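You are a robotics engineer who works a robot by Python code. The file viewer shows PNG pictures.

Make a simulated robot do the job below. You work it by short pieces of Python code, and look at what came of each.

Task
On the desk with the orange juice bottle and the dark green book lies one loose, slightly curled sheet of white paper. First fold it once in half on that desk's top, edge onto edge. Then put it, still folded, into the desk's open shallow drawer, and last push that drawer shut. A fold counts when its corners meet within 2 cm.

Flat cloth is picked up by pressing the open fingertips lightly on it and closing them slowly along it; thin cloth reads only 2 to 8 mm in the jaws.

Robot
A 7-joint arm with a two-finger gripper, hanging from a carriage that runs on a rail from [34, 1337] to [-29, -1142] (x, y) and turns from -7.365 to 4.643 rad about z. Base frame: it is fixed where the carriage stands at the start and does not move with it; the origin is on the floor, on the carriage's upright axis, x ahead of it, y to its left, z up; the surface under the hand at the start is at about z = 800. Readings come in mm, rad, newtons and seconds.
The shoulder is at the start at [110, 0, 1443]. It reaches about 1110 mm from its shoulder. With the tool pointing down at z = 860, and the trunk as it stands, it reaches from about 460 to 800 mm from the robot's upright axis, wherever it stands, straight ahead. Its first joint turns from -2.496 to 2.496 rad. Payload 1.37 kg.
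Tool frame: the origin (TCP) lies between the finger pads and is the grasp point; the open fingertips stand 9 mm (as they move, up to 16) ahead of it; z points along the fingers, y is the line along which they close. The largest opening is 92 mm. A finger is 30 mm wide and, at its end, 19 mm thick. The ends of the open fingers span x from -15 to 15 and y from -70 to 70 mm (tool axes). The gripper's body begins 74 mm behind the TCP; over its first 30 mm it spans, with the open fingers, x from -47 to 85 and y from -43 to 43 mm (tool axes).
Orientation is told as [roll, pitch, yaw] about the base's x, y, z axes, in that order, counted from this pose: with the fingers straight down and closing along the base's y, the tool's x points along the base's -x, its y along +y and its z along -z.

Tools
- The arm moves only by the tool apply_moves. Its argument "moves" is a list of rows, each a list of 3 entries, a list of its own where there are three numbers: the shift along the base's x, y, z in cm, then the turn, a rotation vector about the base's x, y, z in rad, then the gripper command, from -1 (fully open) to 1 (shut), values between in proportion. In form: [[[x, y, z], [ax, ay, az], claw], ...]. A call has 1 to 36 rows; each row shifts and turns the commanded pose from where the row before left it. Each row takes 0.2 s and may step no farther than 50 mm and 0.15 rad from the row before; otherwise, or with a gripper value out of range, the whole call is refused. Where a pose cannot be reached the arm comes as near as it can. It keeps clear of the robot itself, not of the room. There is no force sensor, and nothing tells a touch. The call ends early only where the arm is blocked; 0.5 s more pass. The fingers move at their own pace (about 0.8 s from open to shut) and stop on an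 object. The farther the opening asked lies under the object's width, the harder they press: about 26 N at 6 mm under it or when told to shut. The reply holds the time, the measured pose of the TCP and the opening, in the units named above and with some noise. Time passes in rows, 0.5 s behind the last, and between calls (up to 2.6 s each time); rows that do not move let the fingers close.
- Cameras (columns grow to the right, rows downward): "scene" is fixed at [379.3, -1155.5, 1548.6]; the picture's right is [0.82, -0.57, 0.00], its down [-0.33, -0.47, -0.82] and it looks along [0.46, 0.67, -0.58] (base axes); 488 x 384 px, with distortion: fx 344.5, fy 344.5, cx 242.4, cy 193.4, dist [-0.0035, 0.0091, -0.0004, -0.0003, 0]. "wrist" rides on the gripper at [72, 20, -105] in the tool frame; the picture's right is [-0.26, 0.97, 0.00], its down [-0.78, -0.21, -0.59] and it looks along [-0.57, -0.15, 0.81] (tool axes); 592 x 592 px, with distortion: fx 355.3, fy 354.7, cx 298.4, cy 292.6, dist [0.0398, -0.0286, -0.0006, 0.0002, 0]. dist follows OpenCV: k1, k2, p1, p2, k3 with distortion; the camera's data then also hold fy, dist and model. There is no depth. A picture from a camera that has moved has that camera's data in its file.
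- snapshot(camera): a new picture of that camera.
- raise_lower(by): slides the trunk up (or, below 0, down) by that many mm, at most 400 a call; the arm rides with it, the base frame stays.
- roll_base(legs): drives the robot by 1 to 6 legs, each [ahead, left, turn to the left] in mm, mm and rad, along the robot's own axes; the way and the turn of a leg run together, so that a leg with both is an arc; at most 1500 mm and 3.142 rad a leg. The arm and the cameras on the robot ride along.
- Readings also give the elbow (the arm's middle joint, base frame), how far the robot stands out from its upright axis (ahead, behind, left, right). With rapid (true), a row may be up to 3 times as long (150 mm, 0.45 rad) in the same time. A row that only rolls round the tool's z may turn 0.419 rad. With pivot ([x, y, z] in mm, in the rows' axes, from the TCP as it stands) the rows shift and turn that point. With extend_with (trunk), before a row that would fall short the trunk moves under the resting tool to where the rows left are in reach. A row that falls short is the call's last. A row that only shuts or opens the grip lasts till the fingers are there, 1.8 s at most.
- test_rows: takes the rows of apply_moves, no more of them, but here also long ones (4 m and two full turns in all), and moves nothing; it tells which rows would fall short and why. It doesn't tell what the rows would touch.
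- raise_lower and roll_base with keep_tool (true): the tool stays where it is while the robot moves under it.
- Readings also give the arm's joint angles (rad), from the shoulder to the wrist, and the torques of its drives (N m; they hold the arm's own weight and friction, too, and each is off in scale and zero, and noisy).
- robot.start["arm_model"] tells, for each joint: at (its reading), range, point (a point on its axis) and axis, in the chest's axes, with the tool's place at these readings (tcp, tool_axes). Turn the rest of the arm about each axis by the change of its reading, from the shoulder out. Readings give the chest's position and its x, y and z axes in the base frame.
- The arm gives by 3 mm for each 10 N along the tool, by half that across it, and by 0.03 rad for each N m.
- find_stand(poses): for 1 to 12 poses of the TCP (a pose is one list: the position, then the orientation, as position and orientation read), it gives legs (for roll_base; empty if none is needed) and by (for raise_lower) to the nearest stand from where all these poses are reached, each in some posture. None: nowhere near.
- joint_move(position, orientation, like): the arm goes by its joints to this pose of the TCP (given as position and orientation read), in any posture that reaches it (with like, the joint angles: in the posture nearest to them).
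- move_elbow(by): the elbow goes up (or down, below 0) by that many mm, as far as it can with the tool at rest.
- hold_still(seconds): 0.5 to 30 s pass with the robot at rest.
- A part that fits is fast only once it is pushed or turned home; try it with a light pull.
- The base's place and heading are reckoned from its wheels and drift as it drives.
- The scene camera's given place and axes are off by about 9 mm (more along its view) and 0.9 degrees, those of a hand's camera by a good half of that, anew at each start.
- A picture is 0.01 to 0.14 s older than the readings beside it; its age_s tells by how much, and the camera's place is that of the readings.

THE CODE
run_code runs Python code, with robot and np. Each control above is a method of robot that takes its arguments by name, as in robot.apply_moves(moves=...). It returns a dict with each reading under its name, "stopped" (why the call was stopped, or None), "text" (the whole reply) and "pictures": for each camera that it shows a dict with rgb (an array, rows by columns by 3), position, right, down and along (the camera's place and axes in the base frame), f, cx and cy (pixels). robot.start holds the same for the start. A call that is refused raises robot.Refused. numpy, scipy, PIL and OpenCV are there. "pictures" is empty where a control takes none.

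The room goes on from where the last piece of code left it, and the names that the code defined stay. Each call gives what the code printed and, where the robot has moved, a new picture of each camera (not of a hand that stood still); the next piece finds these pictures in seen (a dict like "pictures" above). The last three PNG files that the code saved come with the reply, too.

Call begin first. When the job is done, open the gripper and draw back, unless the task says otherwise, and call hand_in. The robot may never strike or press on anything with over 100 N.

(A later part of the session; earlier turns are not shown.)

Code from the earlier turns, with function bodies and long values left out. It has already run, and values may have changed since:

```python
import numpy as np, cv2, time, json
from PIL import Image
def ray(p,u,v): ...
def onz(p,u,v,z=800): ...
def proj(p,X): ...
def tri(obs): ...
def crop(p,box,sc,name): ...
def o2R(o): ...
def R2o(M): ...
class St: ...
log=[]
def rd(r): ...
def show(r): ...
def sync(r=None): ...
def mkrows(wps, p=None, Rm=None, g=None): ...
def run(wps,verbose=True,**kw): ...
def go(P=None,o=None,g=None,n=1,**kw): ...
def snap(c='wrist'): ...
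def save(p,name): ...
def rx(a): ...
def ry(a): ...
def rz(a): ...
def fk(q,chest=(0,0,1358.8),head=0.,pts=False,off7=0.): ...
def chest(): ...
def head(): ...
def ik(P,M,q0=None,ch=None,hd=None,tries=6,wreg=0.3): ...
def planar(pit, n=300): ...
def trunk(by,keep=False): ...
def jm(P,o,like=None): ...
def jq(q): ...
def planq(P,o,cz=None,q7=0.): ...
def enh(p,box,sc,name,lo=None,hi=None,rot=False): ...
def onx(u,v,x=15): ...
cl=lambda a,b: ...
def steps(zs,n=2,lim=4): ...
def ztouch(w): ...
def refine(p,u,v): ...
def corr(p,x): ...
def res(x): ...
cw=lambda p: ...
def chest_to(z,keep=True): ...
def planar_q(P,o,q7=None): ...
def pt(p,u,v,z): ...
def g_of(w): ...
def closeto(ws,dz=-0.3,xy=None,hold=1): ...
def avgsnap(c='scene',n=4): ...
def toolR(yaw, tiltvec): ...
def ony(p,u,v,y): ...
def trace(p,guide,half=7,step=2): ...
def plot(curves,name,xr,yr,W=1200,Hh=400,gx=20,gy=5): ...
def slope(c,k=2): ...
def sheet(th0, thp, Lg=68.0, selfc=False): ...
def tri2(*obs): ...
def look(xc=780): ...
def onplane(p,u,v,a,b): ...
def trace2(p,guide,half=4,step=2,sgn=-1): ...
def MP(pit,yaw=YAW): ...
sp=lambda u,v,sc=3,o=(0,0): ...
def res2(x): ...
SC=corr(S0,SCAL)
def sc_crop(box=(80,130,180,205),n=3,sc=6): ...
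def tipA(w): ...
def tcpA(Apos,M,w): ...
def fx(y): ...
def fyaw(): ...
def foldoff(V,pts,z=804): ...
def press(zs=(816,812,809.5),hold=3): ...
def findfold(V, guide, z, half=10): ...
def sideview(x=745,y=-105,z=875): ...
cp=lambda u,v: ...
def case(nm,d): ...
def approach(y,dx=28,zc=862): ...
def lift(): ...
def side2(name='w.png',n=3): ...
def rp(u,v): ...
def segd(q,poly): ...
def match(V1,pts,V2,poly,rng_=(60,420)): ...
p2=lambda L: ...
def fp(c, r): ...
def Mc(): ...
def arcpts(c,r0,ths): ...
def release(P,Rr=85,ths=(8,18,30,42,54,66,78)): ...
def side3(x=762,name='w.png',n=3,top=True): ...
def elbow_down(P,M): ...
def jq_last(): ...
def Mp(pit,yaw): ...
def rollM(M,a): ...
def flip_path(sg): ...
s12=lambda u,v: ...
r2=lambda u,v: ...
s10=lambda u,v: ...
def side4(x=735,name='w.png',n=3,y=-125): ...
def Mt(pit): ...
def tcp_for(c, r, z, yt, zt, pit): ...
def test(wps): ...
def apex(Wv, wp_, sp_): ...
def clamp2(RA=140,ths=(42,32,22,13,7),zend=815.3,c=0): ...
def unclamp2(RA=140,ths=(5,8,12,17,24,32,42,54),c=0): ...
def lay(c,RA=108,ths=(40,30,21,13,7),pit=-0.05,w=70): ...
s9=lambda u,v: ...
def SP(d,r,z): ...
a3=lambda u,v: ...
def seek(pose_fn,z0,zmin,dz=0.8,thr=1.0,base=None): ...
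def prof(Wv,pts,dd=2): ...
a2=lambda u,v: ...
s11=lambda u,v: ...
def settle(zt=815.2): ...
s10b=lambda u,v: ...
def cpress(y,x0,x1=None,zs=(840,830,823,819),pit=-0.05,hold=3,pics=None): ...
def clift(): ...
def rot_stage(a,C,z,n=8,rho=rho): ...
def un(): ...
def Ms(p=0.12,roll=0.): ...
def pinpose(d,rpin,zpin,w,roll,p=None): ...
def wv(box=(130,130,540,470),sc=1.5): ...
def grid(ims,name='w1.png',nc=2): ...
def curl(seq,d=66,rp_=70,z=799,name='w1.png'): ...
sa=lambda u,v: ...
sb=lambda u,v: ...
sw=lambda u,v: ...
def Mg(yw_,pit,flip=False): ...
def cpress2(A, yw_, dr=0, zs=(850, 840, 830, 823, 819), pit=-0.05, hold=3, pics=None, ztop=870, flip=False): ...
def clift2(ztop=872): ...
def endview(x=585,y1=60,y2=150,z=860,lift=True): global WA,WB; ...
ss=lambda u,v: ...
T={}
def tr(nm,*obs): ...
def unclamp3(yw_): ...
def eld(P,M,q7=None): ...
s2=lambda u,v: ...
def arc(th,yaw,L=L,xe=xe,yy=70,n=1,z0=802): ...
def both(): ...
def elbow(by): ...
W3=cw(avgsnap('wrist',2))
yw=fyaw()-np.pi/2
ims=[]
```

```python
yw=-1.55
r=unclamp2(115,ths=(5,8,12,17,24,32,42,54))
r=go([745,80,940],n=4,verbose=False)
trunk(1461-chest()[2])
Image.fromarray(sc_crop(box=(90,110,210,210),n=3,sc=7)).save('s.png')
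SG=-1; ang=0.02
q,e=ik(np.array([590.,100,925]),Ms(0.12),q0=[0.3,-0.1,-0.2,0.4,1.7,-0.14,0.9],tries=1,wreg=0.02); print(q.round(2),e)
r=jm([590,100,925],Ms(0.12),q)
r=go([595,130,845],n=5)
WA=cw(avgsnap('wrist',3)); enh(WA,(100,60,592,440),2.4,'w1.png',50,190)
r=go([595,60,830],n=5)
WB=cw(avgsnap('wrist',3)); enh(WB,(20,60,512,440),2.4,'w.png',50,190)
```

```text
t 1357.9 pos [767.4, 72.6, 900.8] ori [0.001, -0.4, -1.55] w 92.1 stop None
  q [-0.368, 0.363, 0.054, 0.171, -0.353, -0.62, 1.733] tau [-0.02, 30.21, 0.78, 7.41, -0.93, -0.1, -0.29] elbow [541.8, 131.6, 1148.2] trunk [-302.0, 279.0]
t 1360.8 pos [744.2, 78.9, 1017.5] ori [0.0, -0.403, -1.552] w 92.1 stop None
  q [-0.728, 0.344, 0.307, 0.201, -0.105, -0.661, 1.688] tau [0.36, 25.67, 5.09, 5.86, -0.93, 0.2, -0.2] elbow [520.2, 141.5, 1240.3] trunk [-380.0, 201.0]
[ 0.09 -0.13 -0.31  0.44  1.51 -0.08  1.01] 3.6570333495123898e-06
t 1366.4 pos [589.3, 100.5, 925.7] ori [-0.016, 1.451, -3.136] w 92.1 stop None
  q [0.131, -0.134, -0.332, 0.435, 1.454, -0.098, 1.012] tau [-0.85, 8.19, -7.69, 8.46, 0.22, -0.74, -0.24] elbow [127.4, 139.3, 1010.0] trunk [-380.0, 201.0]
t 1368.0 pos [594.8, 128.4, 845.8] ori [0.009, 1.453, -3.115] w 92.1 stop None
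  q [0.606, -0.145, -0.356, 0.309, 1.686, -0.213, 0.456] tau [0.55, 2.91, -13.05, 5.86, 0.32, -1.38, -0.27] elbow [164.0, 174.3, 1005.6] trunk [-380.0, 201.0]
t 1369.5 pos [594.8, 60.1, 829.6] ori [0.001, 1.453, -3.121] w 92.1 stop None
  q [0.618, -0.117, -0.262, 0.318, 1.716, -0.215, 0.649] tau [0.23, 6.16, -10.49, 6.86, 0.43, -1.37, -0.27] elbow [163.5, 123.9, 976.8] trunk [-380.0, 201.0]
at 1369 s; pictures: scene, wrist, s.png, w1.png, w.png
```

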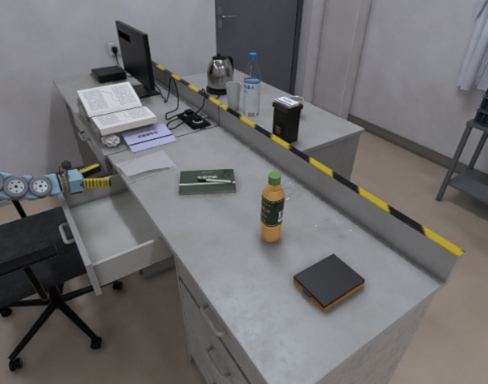

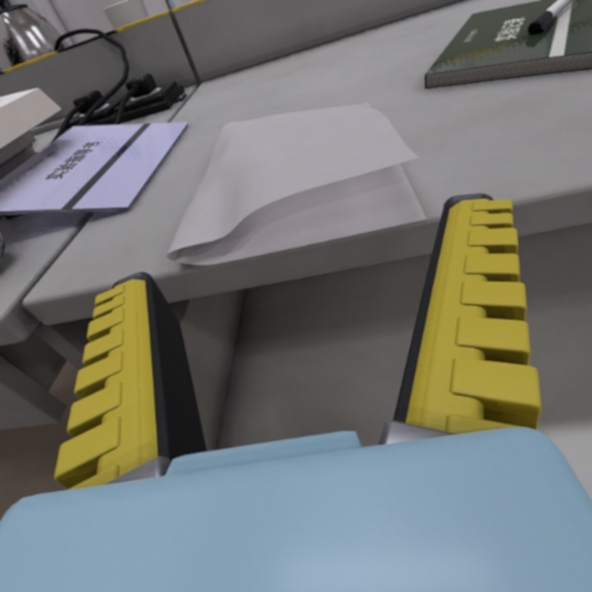

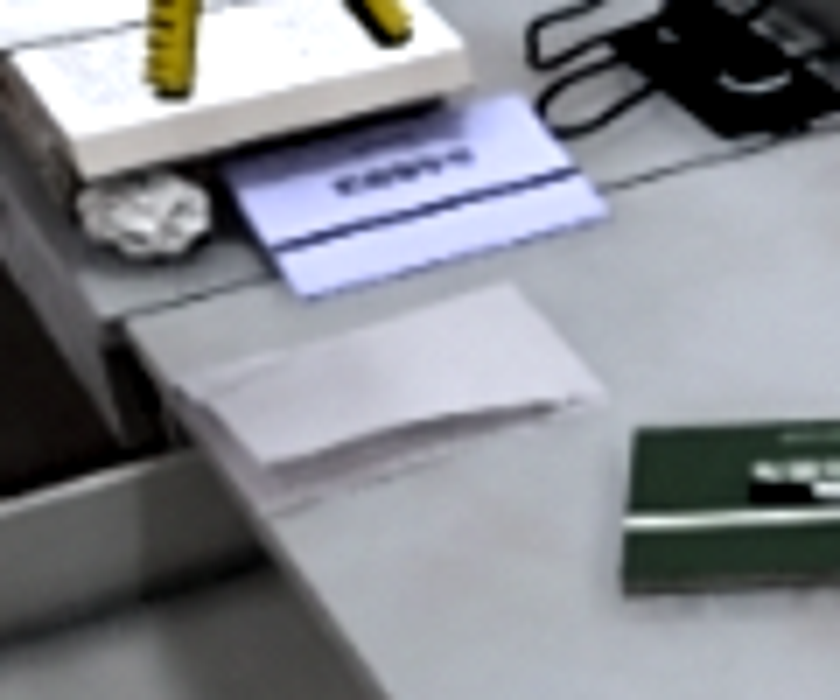

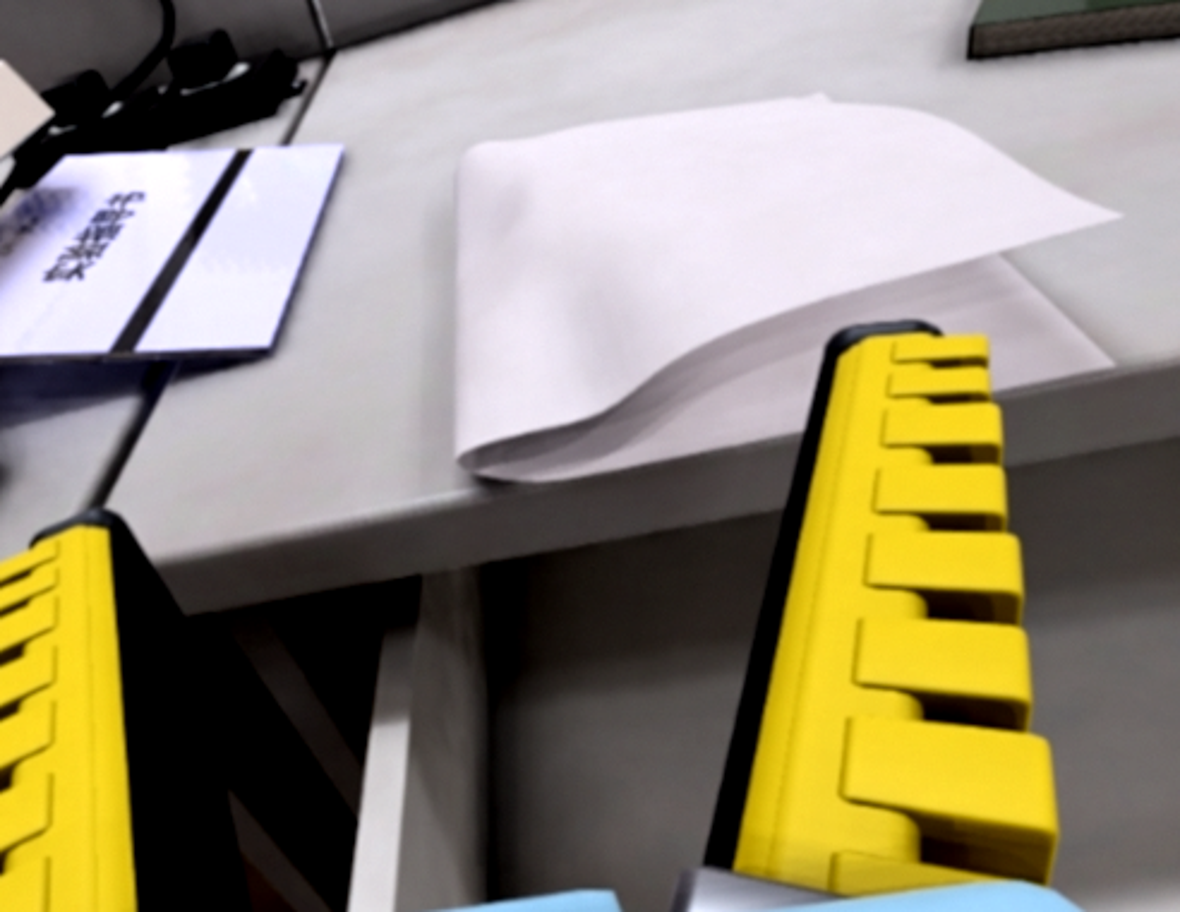

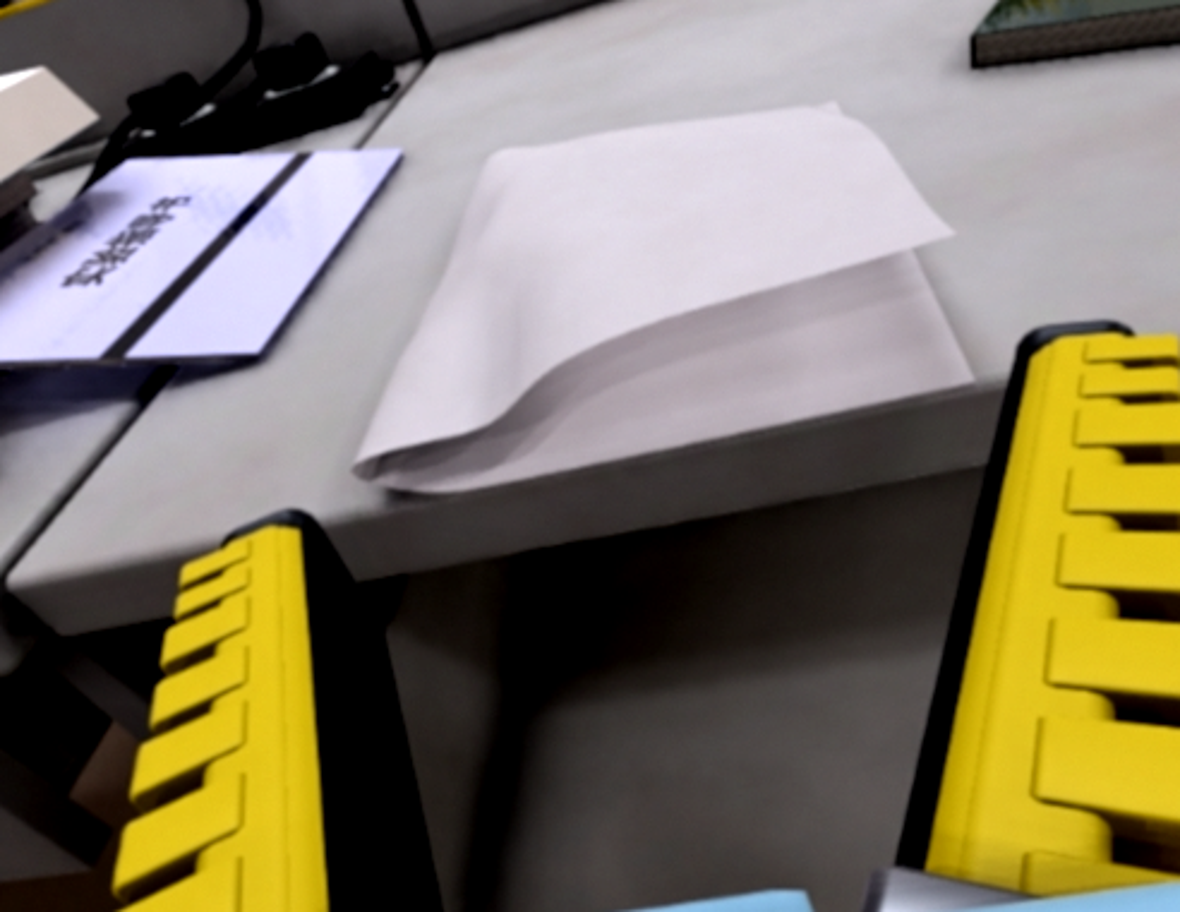

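```python
sa=lambda u,v:sp(u,v,2.4,(100,60)); sb=lambda u,v:sp(u,v,2.4,(20,60))
tr('apex',(WA,*sa(457,460)),(WB,*sb(352,469)))
tr('top',(WA,*sa(1123,215)),(WB,*sb(955,233)),(SC,*ss(264,468)))
tr('bot',(WA,*sa(1115,365)),(WB,*sb(975,381)))
tr('farBot',(WA,*sa(823,95)),(WB,*sb(836,102)),(SC,*ss(610,400)))
tr('farKink',(WA,*sa(470,146)),(WB,*sb(495,152)),(SC,*ss(510,285)))
print(onz(WA,*sa(457,175),805).round(0))
d=onz(WA,*sa(457,175),805)-T['apex']; ang=np.arctan2(d[1],d[0]); N0=T['apex'][:2].copy(); print(ang,N0)
print(prof(WB,[sb(*p) for p in [(955,233),(800,281),(650,323),(575,354),(540,378),(510,410),(480,430),(420,444),(380,454),(352,469),(390,488),(440,492),(520,481),(700,442),(975,381)]],dd=0))
```

```text
apex [665.6 141.2 812.4] [0.3, 0.3]
top [667.2  -3.  829.9] [2.6, 2.4, 5.0]
bot [660.6  -3.2 801.4] [0.1, 0.1]
farBot [869.   -5.1 800.5] [0.5, 0.3, 0.4]
farKink [870.3 132.4 817.3] [2.5, 1.2, 2.5]
[884. 144. 805.]
0.01226839017003763 [665.577 141.157]
[(143, 832), (112, 831), (79, 830), (62, 828), (52, 824), (43, 818), (34, 815), (19, 815), (9, 815), (0, 813), (6, 805), (17, 801), (37, 798), (83, 798), (146, 797)]
at 1369 s; pictures: none, as the robot has not moved
```

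```python
ims=[]; bxw=(130,110,540,470)
P_,M_=pinpose(-25,74,804,70,0.08,p=0.3)
test([(P_,M_,None,1),(*pinpose(20,74,803,70,0.08,p=0.3),None,1),(*pinpose(52,70,799,70,0.05),None,1),(*pinpose(52,70,799,40,0.3),None,1)])
r=run([(P_,M_,g_of(70),7),(None,None,None,2)]); ims.append(wv(bxw))
P_,M_=pinpose(-9,74,802.5,70,0.08,p=0.3); r=run([(P_,M_,None,4)]); print((np.array(r['position'])-P_).round(1)); ims.append(wv(bxw))
grid(ims)
```

```text
every row is in reach
t 1371.6 pos [634.3, 108.1, 825.9] ori [-0.262, 1.261, 2.879] w 70.1 stop None
  q [0.3, -0.07, -0.297, 0.326, 1.644, -0.065, 0.883] tau [0.49, 9.67, -11.24, 7.38, 0.13, -1.04, -0.2] elbow [189.2, 126.1, 989.5] trunk [-380.0, 201.0]
t 1372.9 pos [652.1, 106.1, 823.8] ori [-0.26, 1.261, 2.881] w 70.1 stop None
  q [0.374, -0.059, -0.312, 0.305, 1.66, -0.072, 0.81] tau [-0.63, 10.43, -11.33, 7.02, -0.03, -1.2, -0.12] elbow [209.4, 129.1, 994.9] trunk [-380.0, 201.0]
[ 1.2 -0.5  0.3]
at 1373 s; pictures: scene, wrist, w1.png
```

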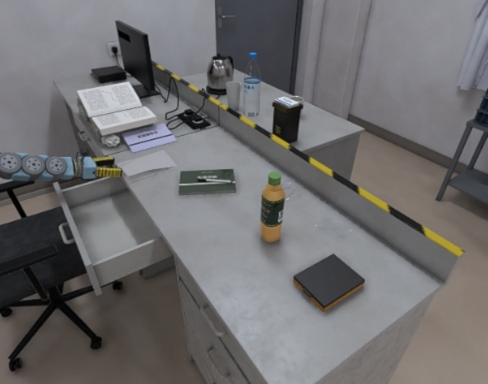

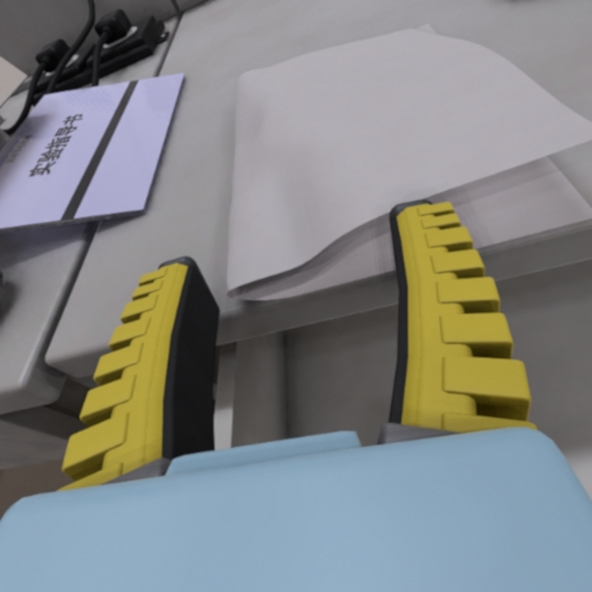

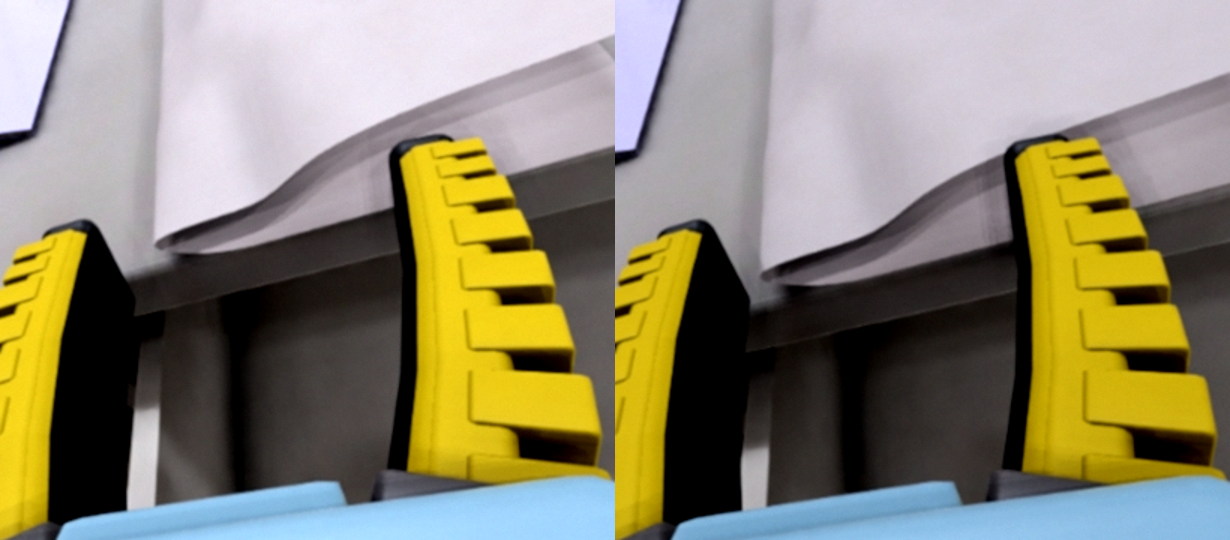

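```python
ims=[]
def tp(dtop,p,z=803,r_=78): return pinpose(dtop-30*np.sin(p)-2.8,r_,z,70,0.08,p=p)
r=run([(*tp(-8,0.3),None,3),(*tp(-8,0.6,802),None,5),(*tp(6,0.6,802),None,4),(None,None,None,2)]); ims.append(wv(bxw))
r=run([(*tp(10,0.45,802.5),None,3),(*tp(14,0.3),None,3),(None,None,None,2)]); ims.append(wv(bxw))
grid(ims)
```

```text
t 1376.2 pos [652.2, 101.2, 824.3] ori [-0.121, 0.966, 3.01] w 70.1 stop None
  q [0.735, -0.14, -0.569, 0.335, -0.03, -0.148, 1.735] tau [-0.76, 6.91, -15.67, 1.21, 0.57, 0.15, -0.21] elbow [264.4, 180.6, 1079.8] trunk [-380.0, 201.0]
t 1378.0 pos [661.9, 102.7, 824.1] ori [-0.241, 1.255, 2.896] w 70.1 stop None
  q [0.01, -0.017, -0.166, 0.321, 1.007, 0.024, 1.887] tau [0.1, 13.78, -6.23, 8.97, -0.28, 0.25, -0.19] elbow [206.7, 85.4, 967.0] trunk [-380.0, 201.0]
at 1378 s; pictures: scene, wrist, w1.png
```

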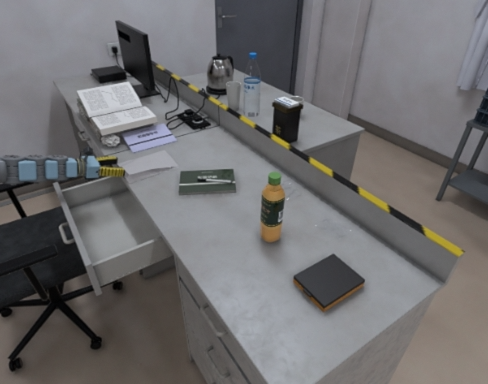

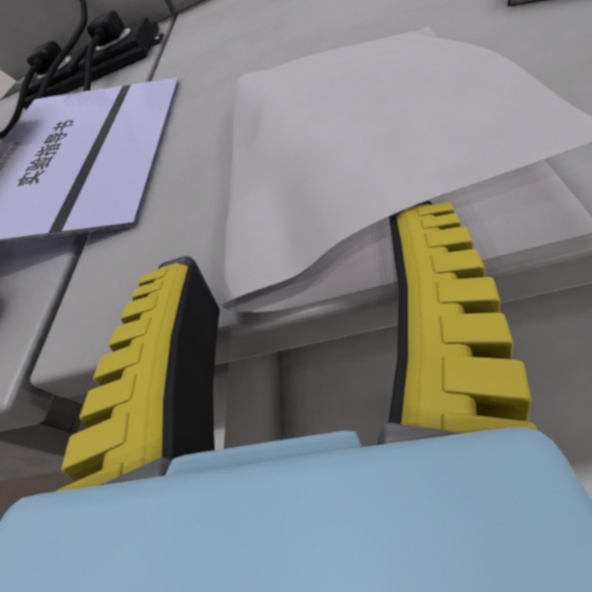

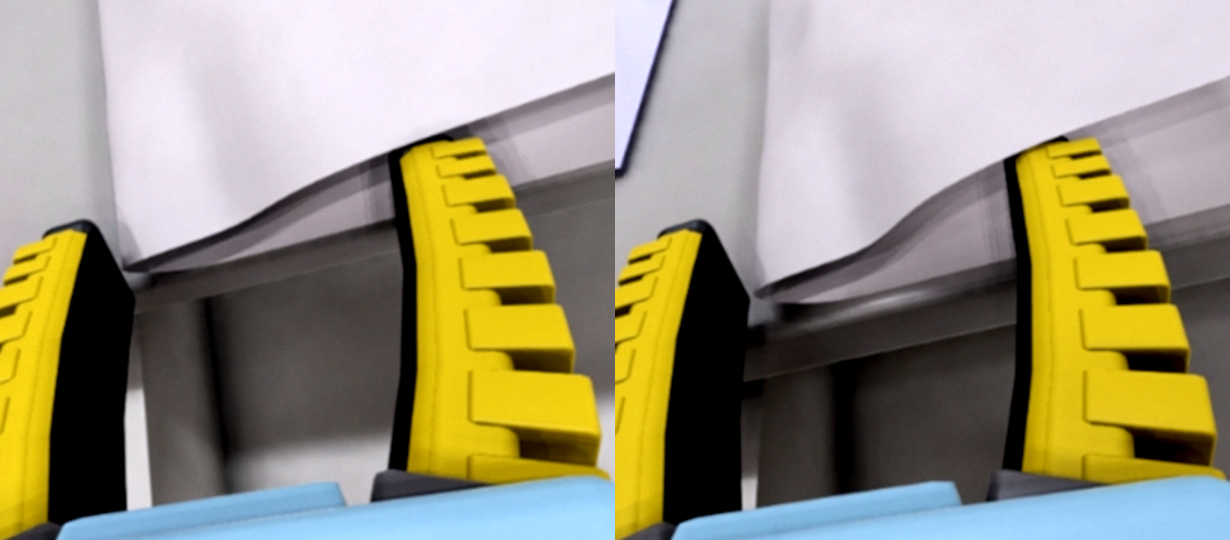

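```python
ims=[]
def tp(dtop,p,z=803,r_=74,w=78): return pinpose(dtop-30*np.sin(p)-2.8,r_,z,w,0.06,p=p)
r=run([(*tp(15,0.28),g_of(78),3),(None,None,None,2),(*tp(22,0.15),None,4),(*tp(34,0.08),None,4),(None,None,None,2)]); ims.append(wv(bxw))
r=run([(*tp(60,0.08),None,7),(None,None,None,2)]); ims.append(wv(bxw))
grid(ims)
```

```text
t 1381.1 pos [684.3, 111.0, 821.4] ori [-0.603, 1.468, 2.547] w 78.5 stop None
  q [-0.581, 0.038, 0.086, 0.216, 0.986, 0.215, 2.564] tau [-0.13, 15.59, 2.75, 8.9, -0.68, 1.38, -0.13] elbow [250.0, 35.1, 954.0] trunk [-380.0, 201.0]
t 1383.3 pos [711.0, 110.6, 821.3] ori [-0.611, 1.471, 2.538] w 78.5 stop None
  q [-0.614, 0.066, 0.108, 0.183, 0.963, 0.218, 2.644] tau [0.68, 16.04, 5.28, 7.84, -0.67, 1.44, -0.3] elbow [274.8, 39.9, 962.0] trunk [-380.0, 201.0]
at 1383 s; pictures: scene, wrist, w1.png
```

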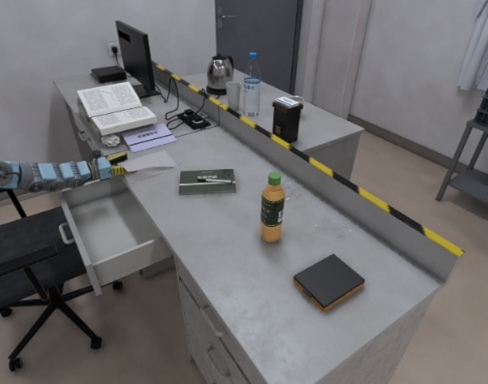

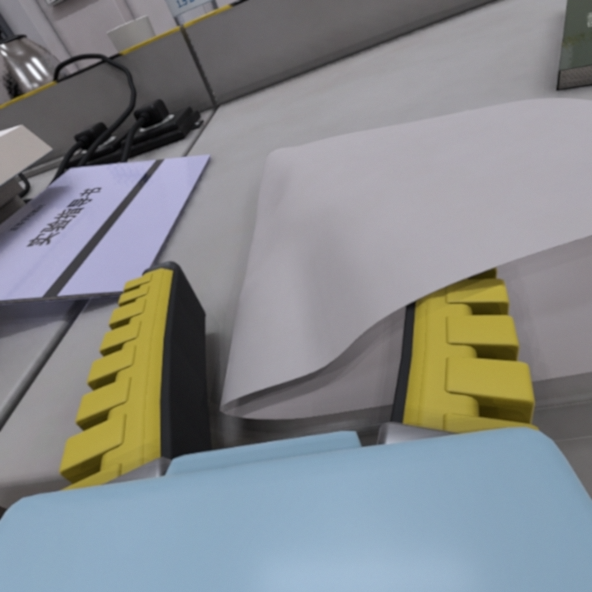

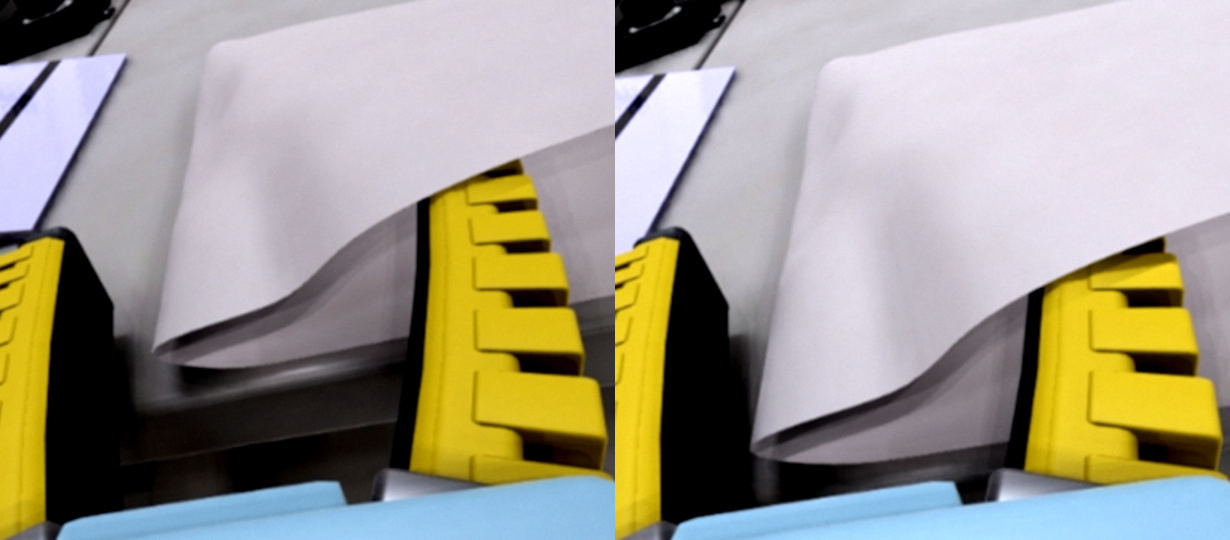

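```python
Wc=cw(snap('wrist')); u_,n_=un()
for p,z in [((220,408),812),((241,295),809),((262,190),806),((350,412),801)]:
    X=onz(Wc,*p,z); print(X.round(0),round((X-SP(0,0,0))@u_),round((X-SP(0,0,0))@n_))
D=55
test([(*pinpose(D,72,799,w,ro),None,1) for w,ro in [(70,0.04),(58,0.15),(50,0.24),(42,0.3)]])
r=run([(*pinpose(D,72,803,70,0.04),g_of(70),2),(None,None,None,3)])
z=seek(lambda z:pinpose(D,72,z,70,0.04),802,795,dz=0.8,thr=1.0,base=r['joint torques'][5])
print(log[-1]['position'],log[-1]['joint torques'])
grid([wv(bxw)],nc=1)
```

```text
[674. 141. 812.] 8 0
[733. 142. 809.] 67 0
[848. 141. 806.] 183 3
[671. 102. 801.] 5 40
every row is in reach
t 1384.4 pos [710.9, 109.1, 820.6] ori [-0.519, 1.478, 2.631] w 69.9 stop None
  q [-0.62, 0.068, 0.112, 0.18, 0.958, 0.22, 2.646] tau [0.23, 15.95, 5.03, 7.57, -0.66, 1.41, -0.27] elbow [274.8, 39.9, 962.0] trunk [-380.0, 201.0]
touch at 800.4 -1.7 69.9
[710.1, 109.2, 818.6] [-0.47, 10.36, 2.66, 4.27, -0.49, -1.7, -0.16]
at 1386 s; pictures: scene, wrist, w1.png
```

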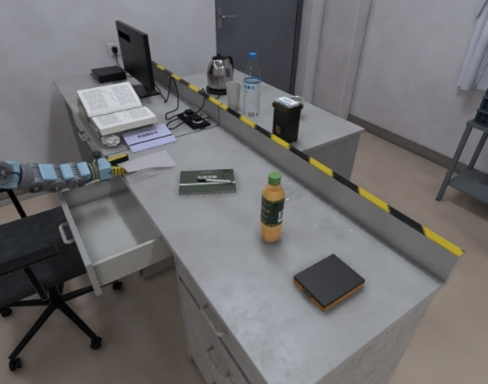

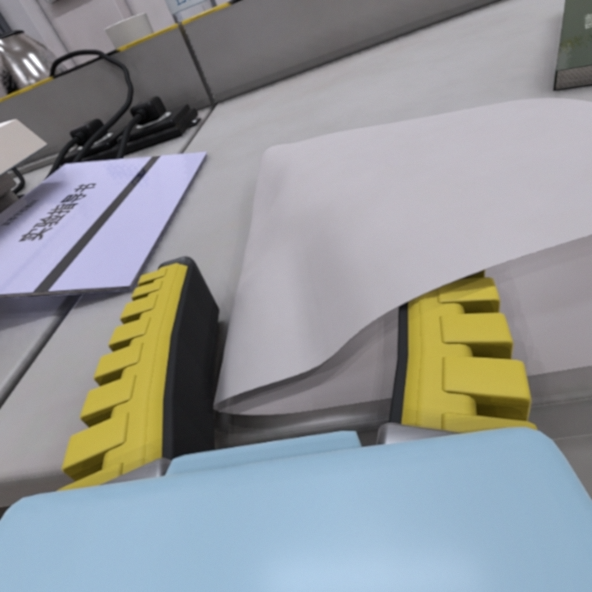

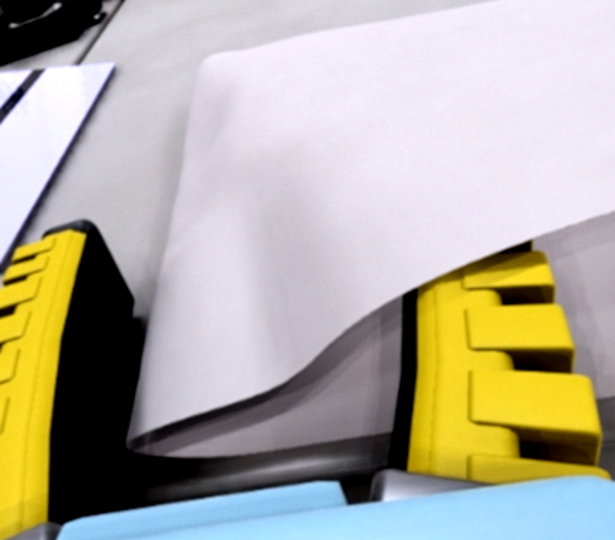

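```python
zc=[800.2]; tb=1.41
def curl2(seq,d=55,rp_=72,name='w1.png'):
    ims=[]
    for w,ro in seq:
        P_,M_=pinpose(d,rp_,zc[0],w,ro)
        r=run([(P_,M_,g_of(w),1),(None,None,None,2)],verbose=False); dev=abs(r['joint torques'][5]-tb)
        print(w,r['width'],(np.array(r['position'])-P_).round(1),round(dev,1),r['joint torques'][1],zc[0])
        if dev>6: zc[0]+=1.0
        elif dev>4.5: zc[0]+=0.5
        elif dev<1.5: zc[0]-=0.7
        ims.append(wv(bxw))
    grid(ims,name)
curl2([(65,0.08),(60,0.13)])
```

```text
65 65.2 [ 1.  -1.7  0.7] 0.8 12.79 800.2
60 60.1 [ 1.2 -0.2  1. ] 2.5 8.64 799.5
at 1387 s; pictures: scene, wrist, w1.png
```

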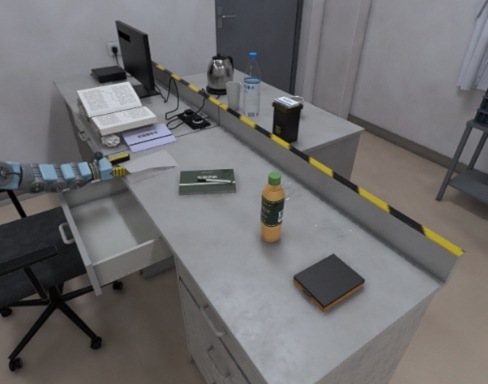

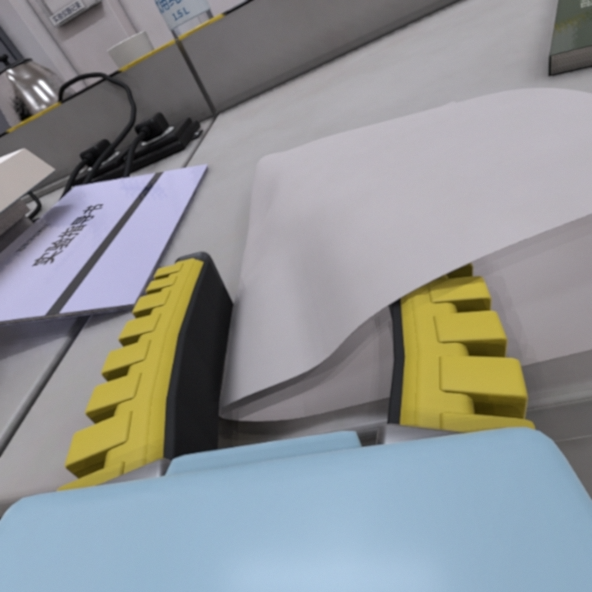

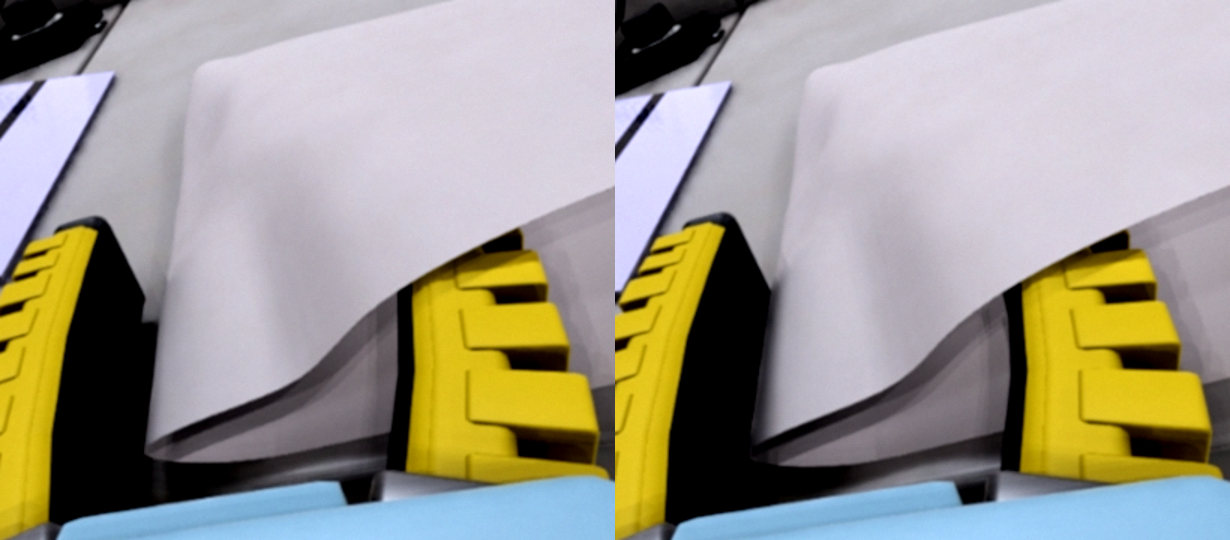

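```python
curl2([(66,0.08),(66,0.02),(60,0.03),(55,0.08)])
```

```text
66 67.0 [ 2.  -1.5  1.7] 3.8 6.63 799.5
66 67.0 [ 0.9 -0.5  0.1] 5.0 5.6 799.5
60 60.3 [ 1.1 -0.1  0. ] 3.0 7.43 800.0
55 51.2 [ 0.2 -1.   0.1] 2.4 10.22 800.0
at 1390 s; pictures: scene, wrist, w1.png
```

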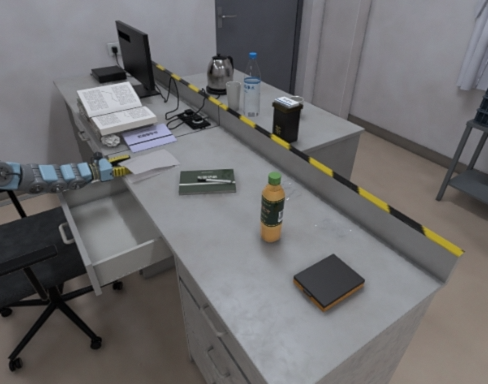

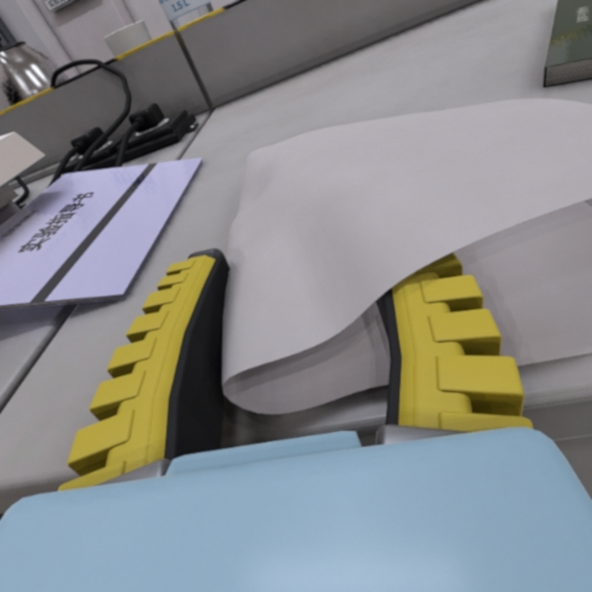

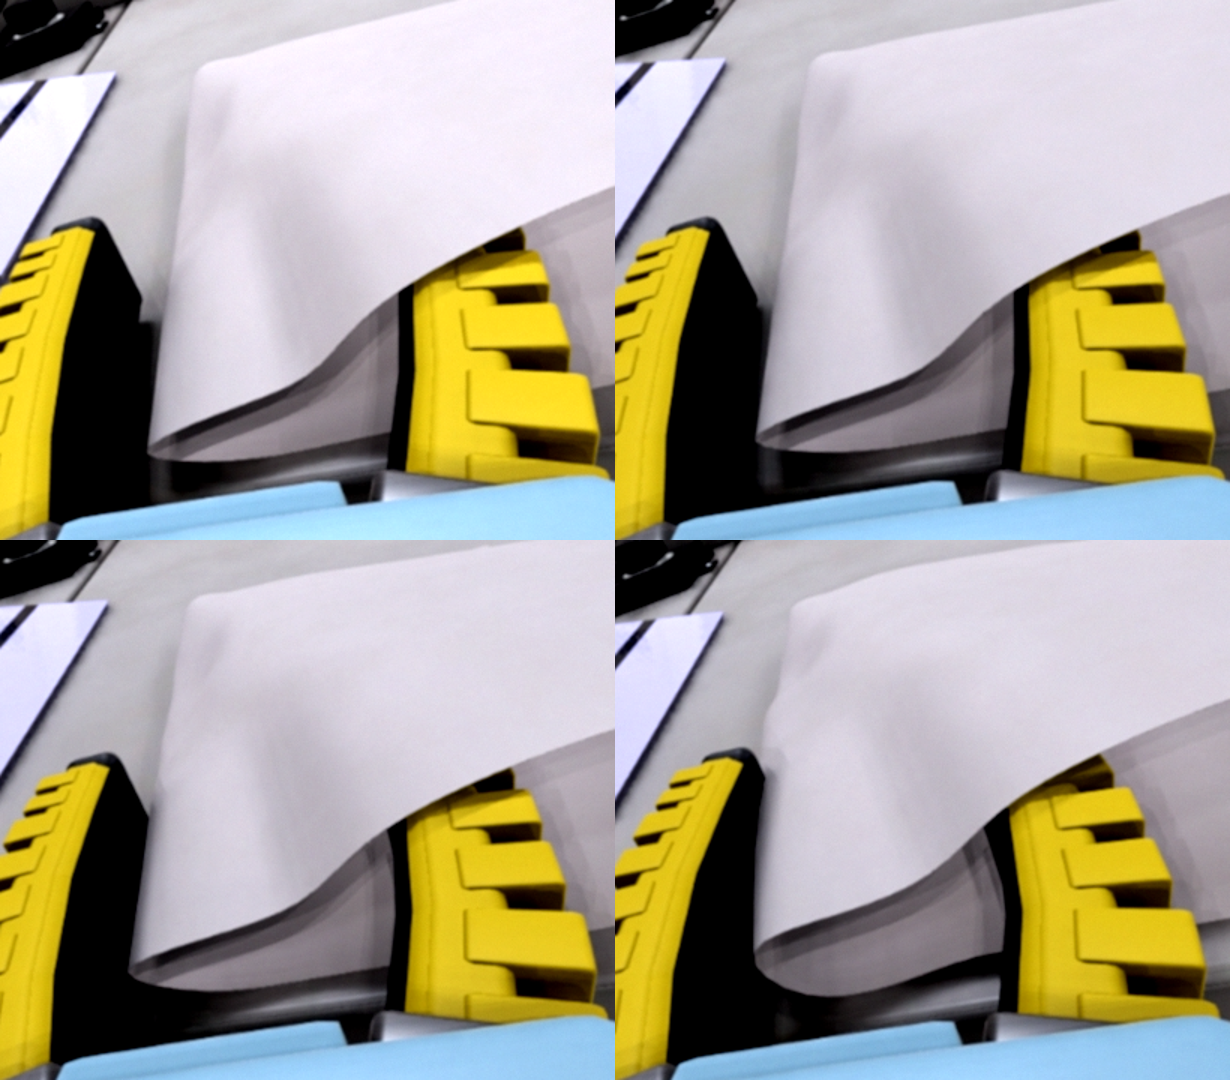

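```python
curl2([(46,0.11),(41,0.14)])
Image.fromarray(sc_crop(box=(90,110,210,210),n=2,sc=7)).save('s.png')
```

```text
46 44.5 [ 1.6 -0.6 -0.1] 3.0 7.0 800.0
41 39.2 [1.6 0.1 0.8] 4.3 5.64 800.0
at 1393 s; pictures: scene, wrist, w1.png, s.png
```

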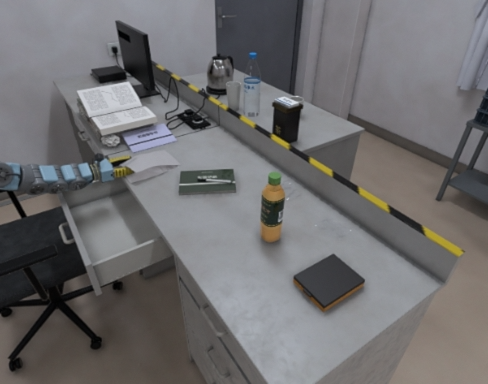

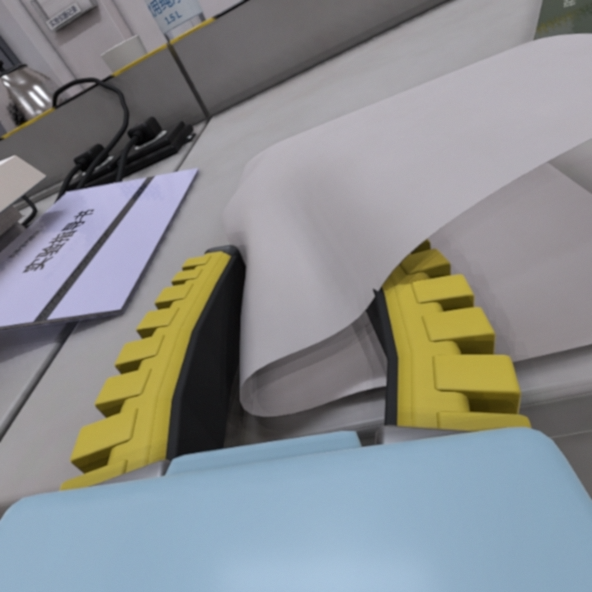

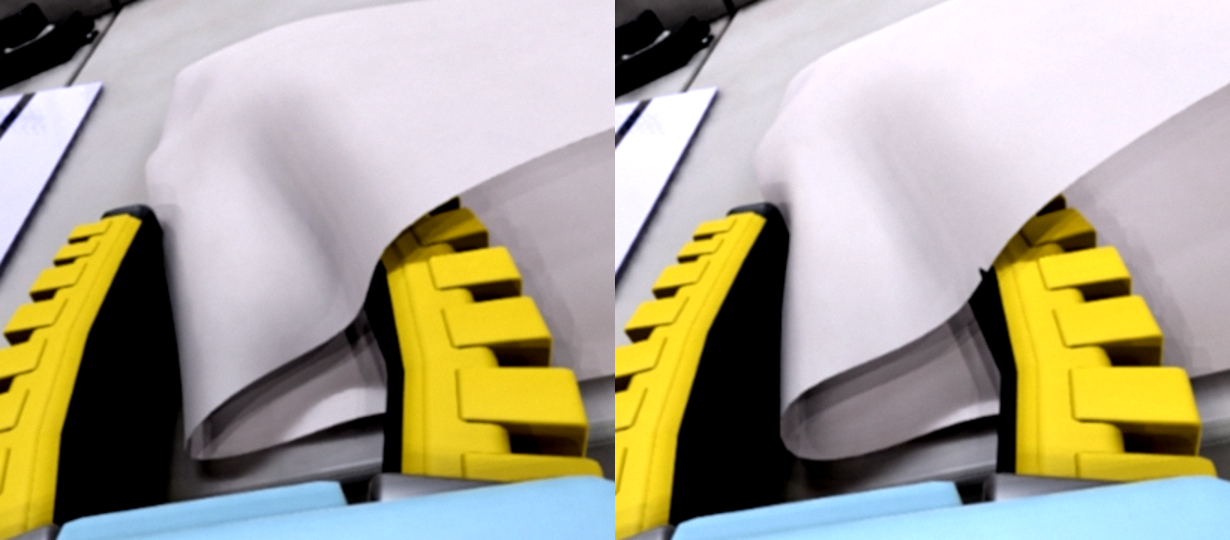

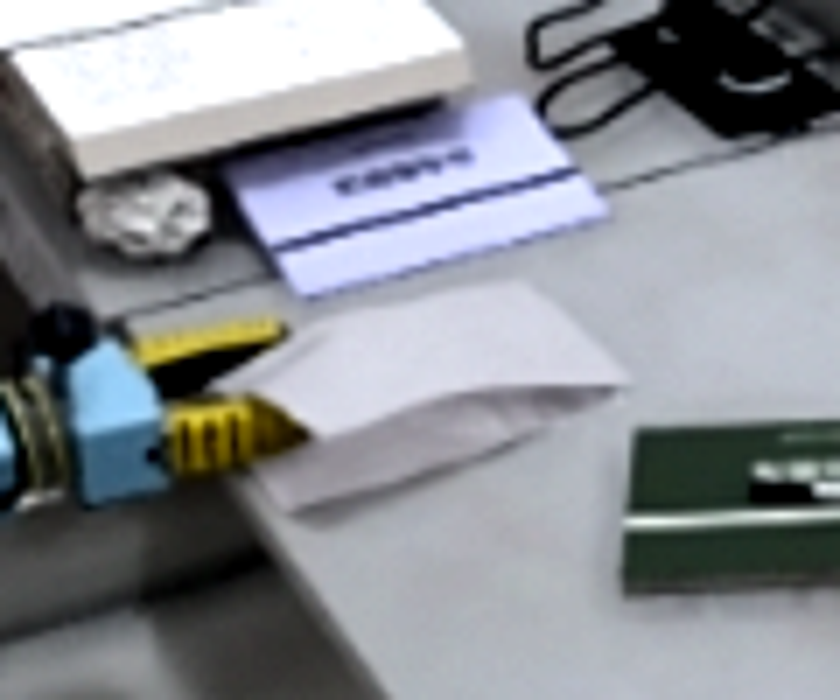

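```python
curl2([(50,0.11),(60,0.08),(70,0.05),(78,0.05)])
ims=[]
for d_,z_ in [(55,803.5),(30,803.5),(8,803.5),(-25,804)]:
    P_,M_=pinpose(d_,72,z_,78,0.05); r=run([(P_,M_,None,5)],verbose=False); ims.append(wv(bxw))
grid(ims,'w2.png')
r=go([595,100,835],Ms(0.12),g=-1,n=5)
WB=cw(avgsnap('wrist',3)); enh(WB,(60,60,552,440),2.4,'w.png',50,190)
```

```text
50 47.8 [ 1.5 -1.7  0.7] 3.8 7.96 800.0
60 61.0 [ 2.4 -0.9  1.2] 3.2 7.91 800.0
70 70.5 [ 0.6 -2.3  0.2] 4.6 5.83 800.0
78 78.1 [ 1.4 -2.2  0.4] 5.6 6.28 800.5
t 1405.2 pos [596.9, 96.6, 836.3] ori [0.001, 1.446, -3.129] w 91.9 stop None
  q [-0.403, -0.059, -0.009, 0.333, 0.958, 0.161, 2.271] tau [-0.42, 9.45, -0.43, 9.05, -0.77, 1.05, -0.14] elbow [146.9, 20.2, 947.8] trunk [-380.0, 201.0]
at 1405 s; pictures: scene, wrist, w1.png, w2.png, w.png
```

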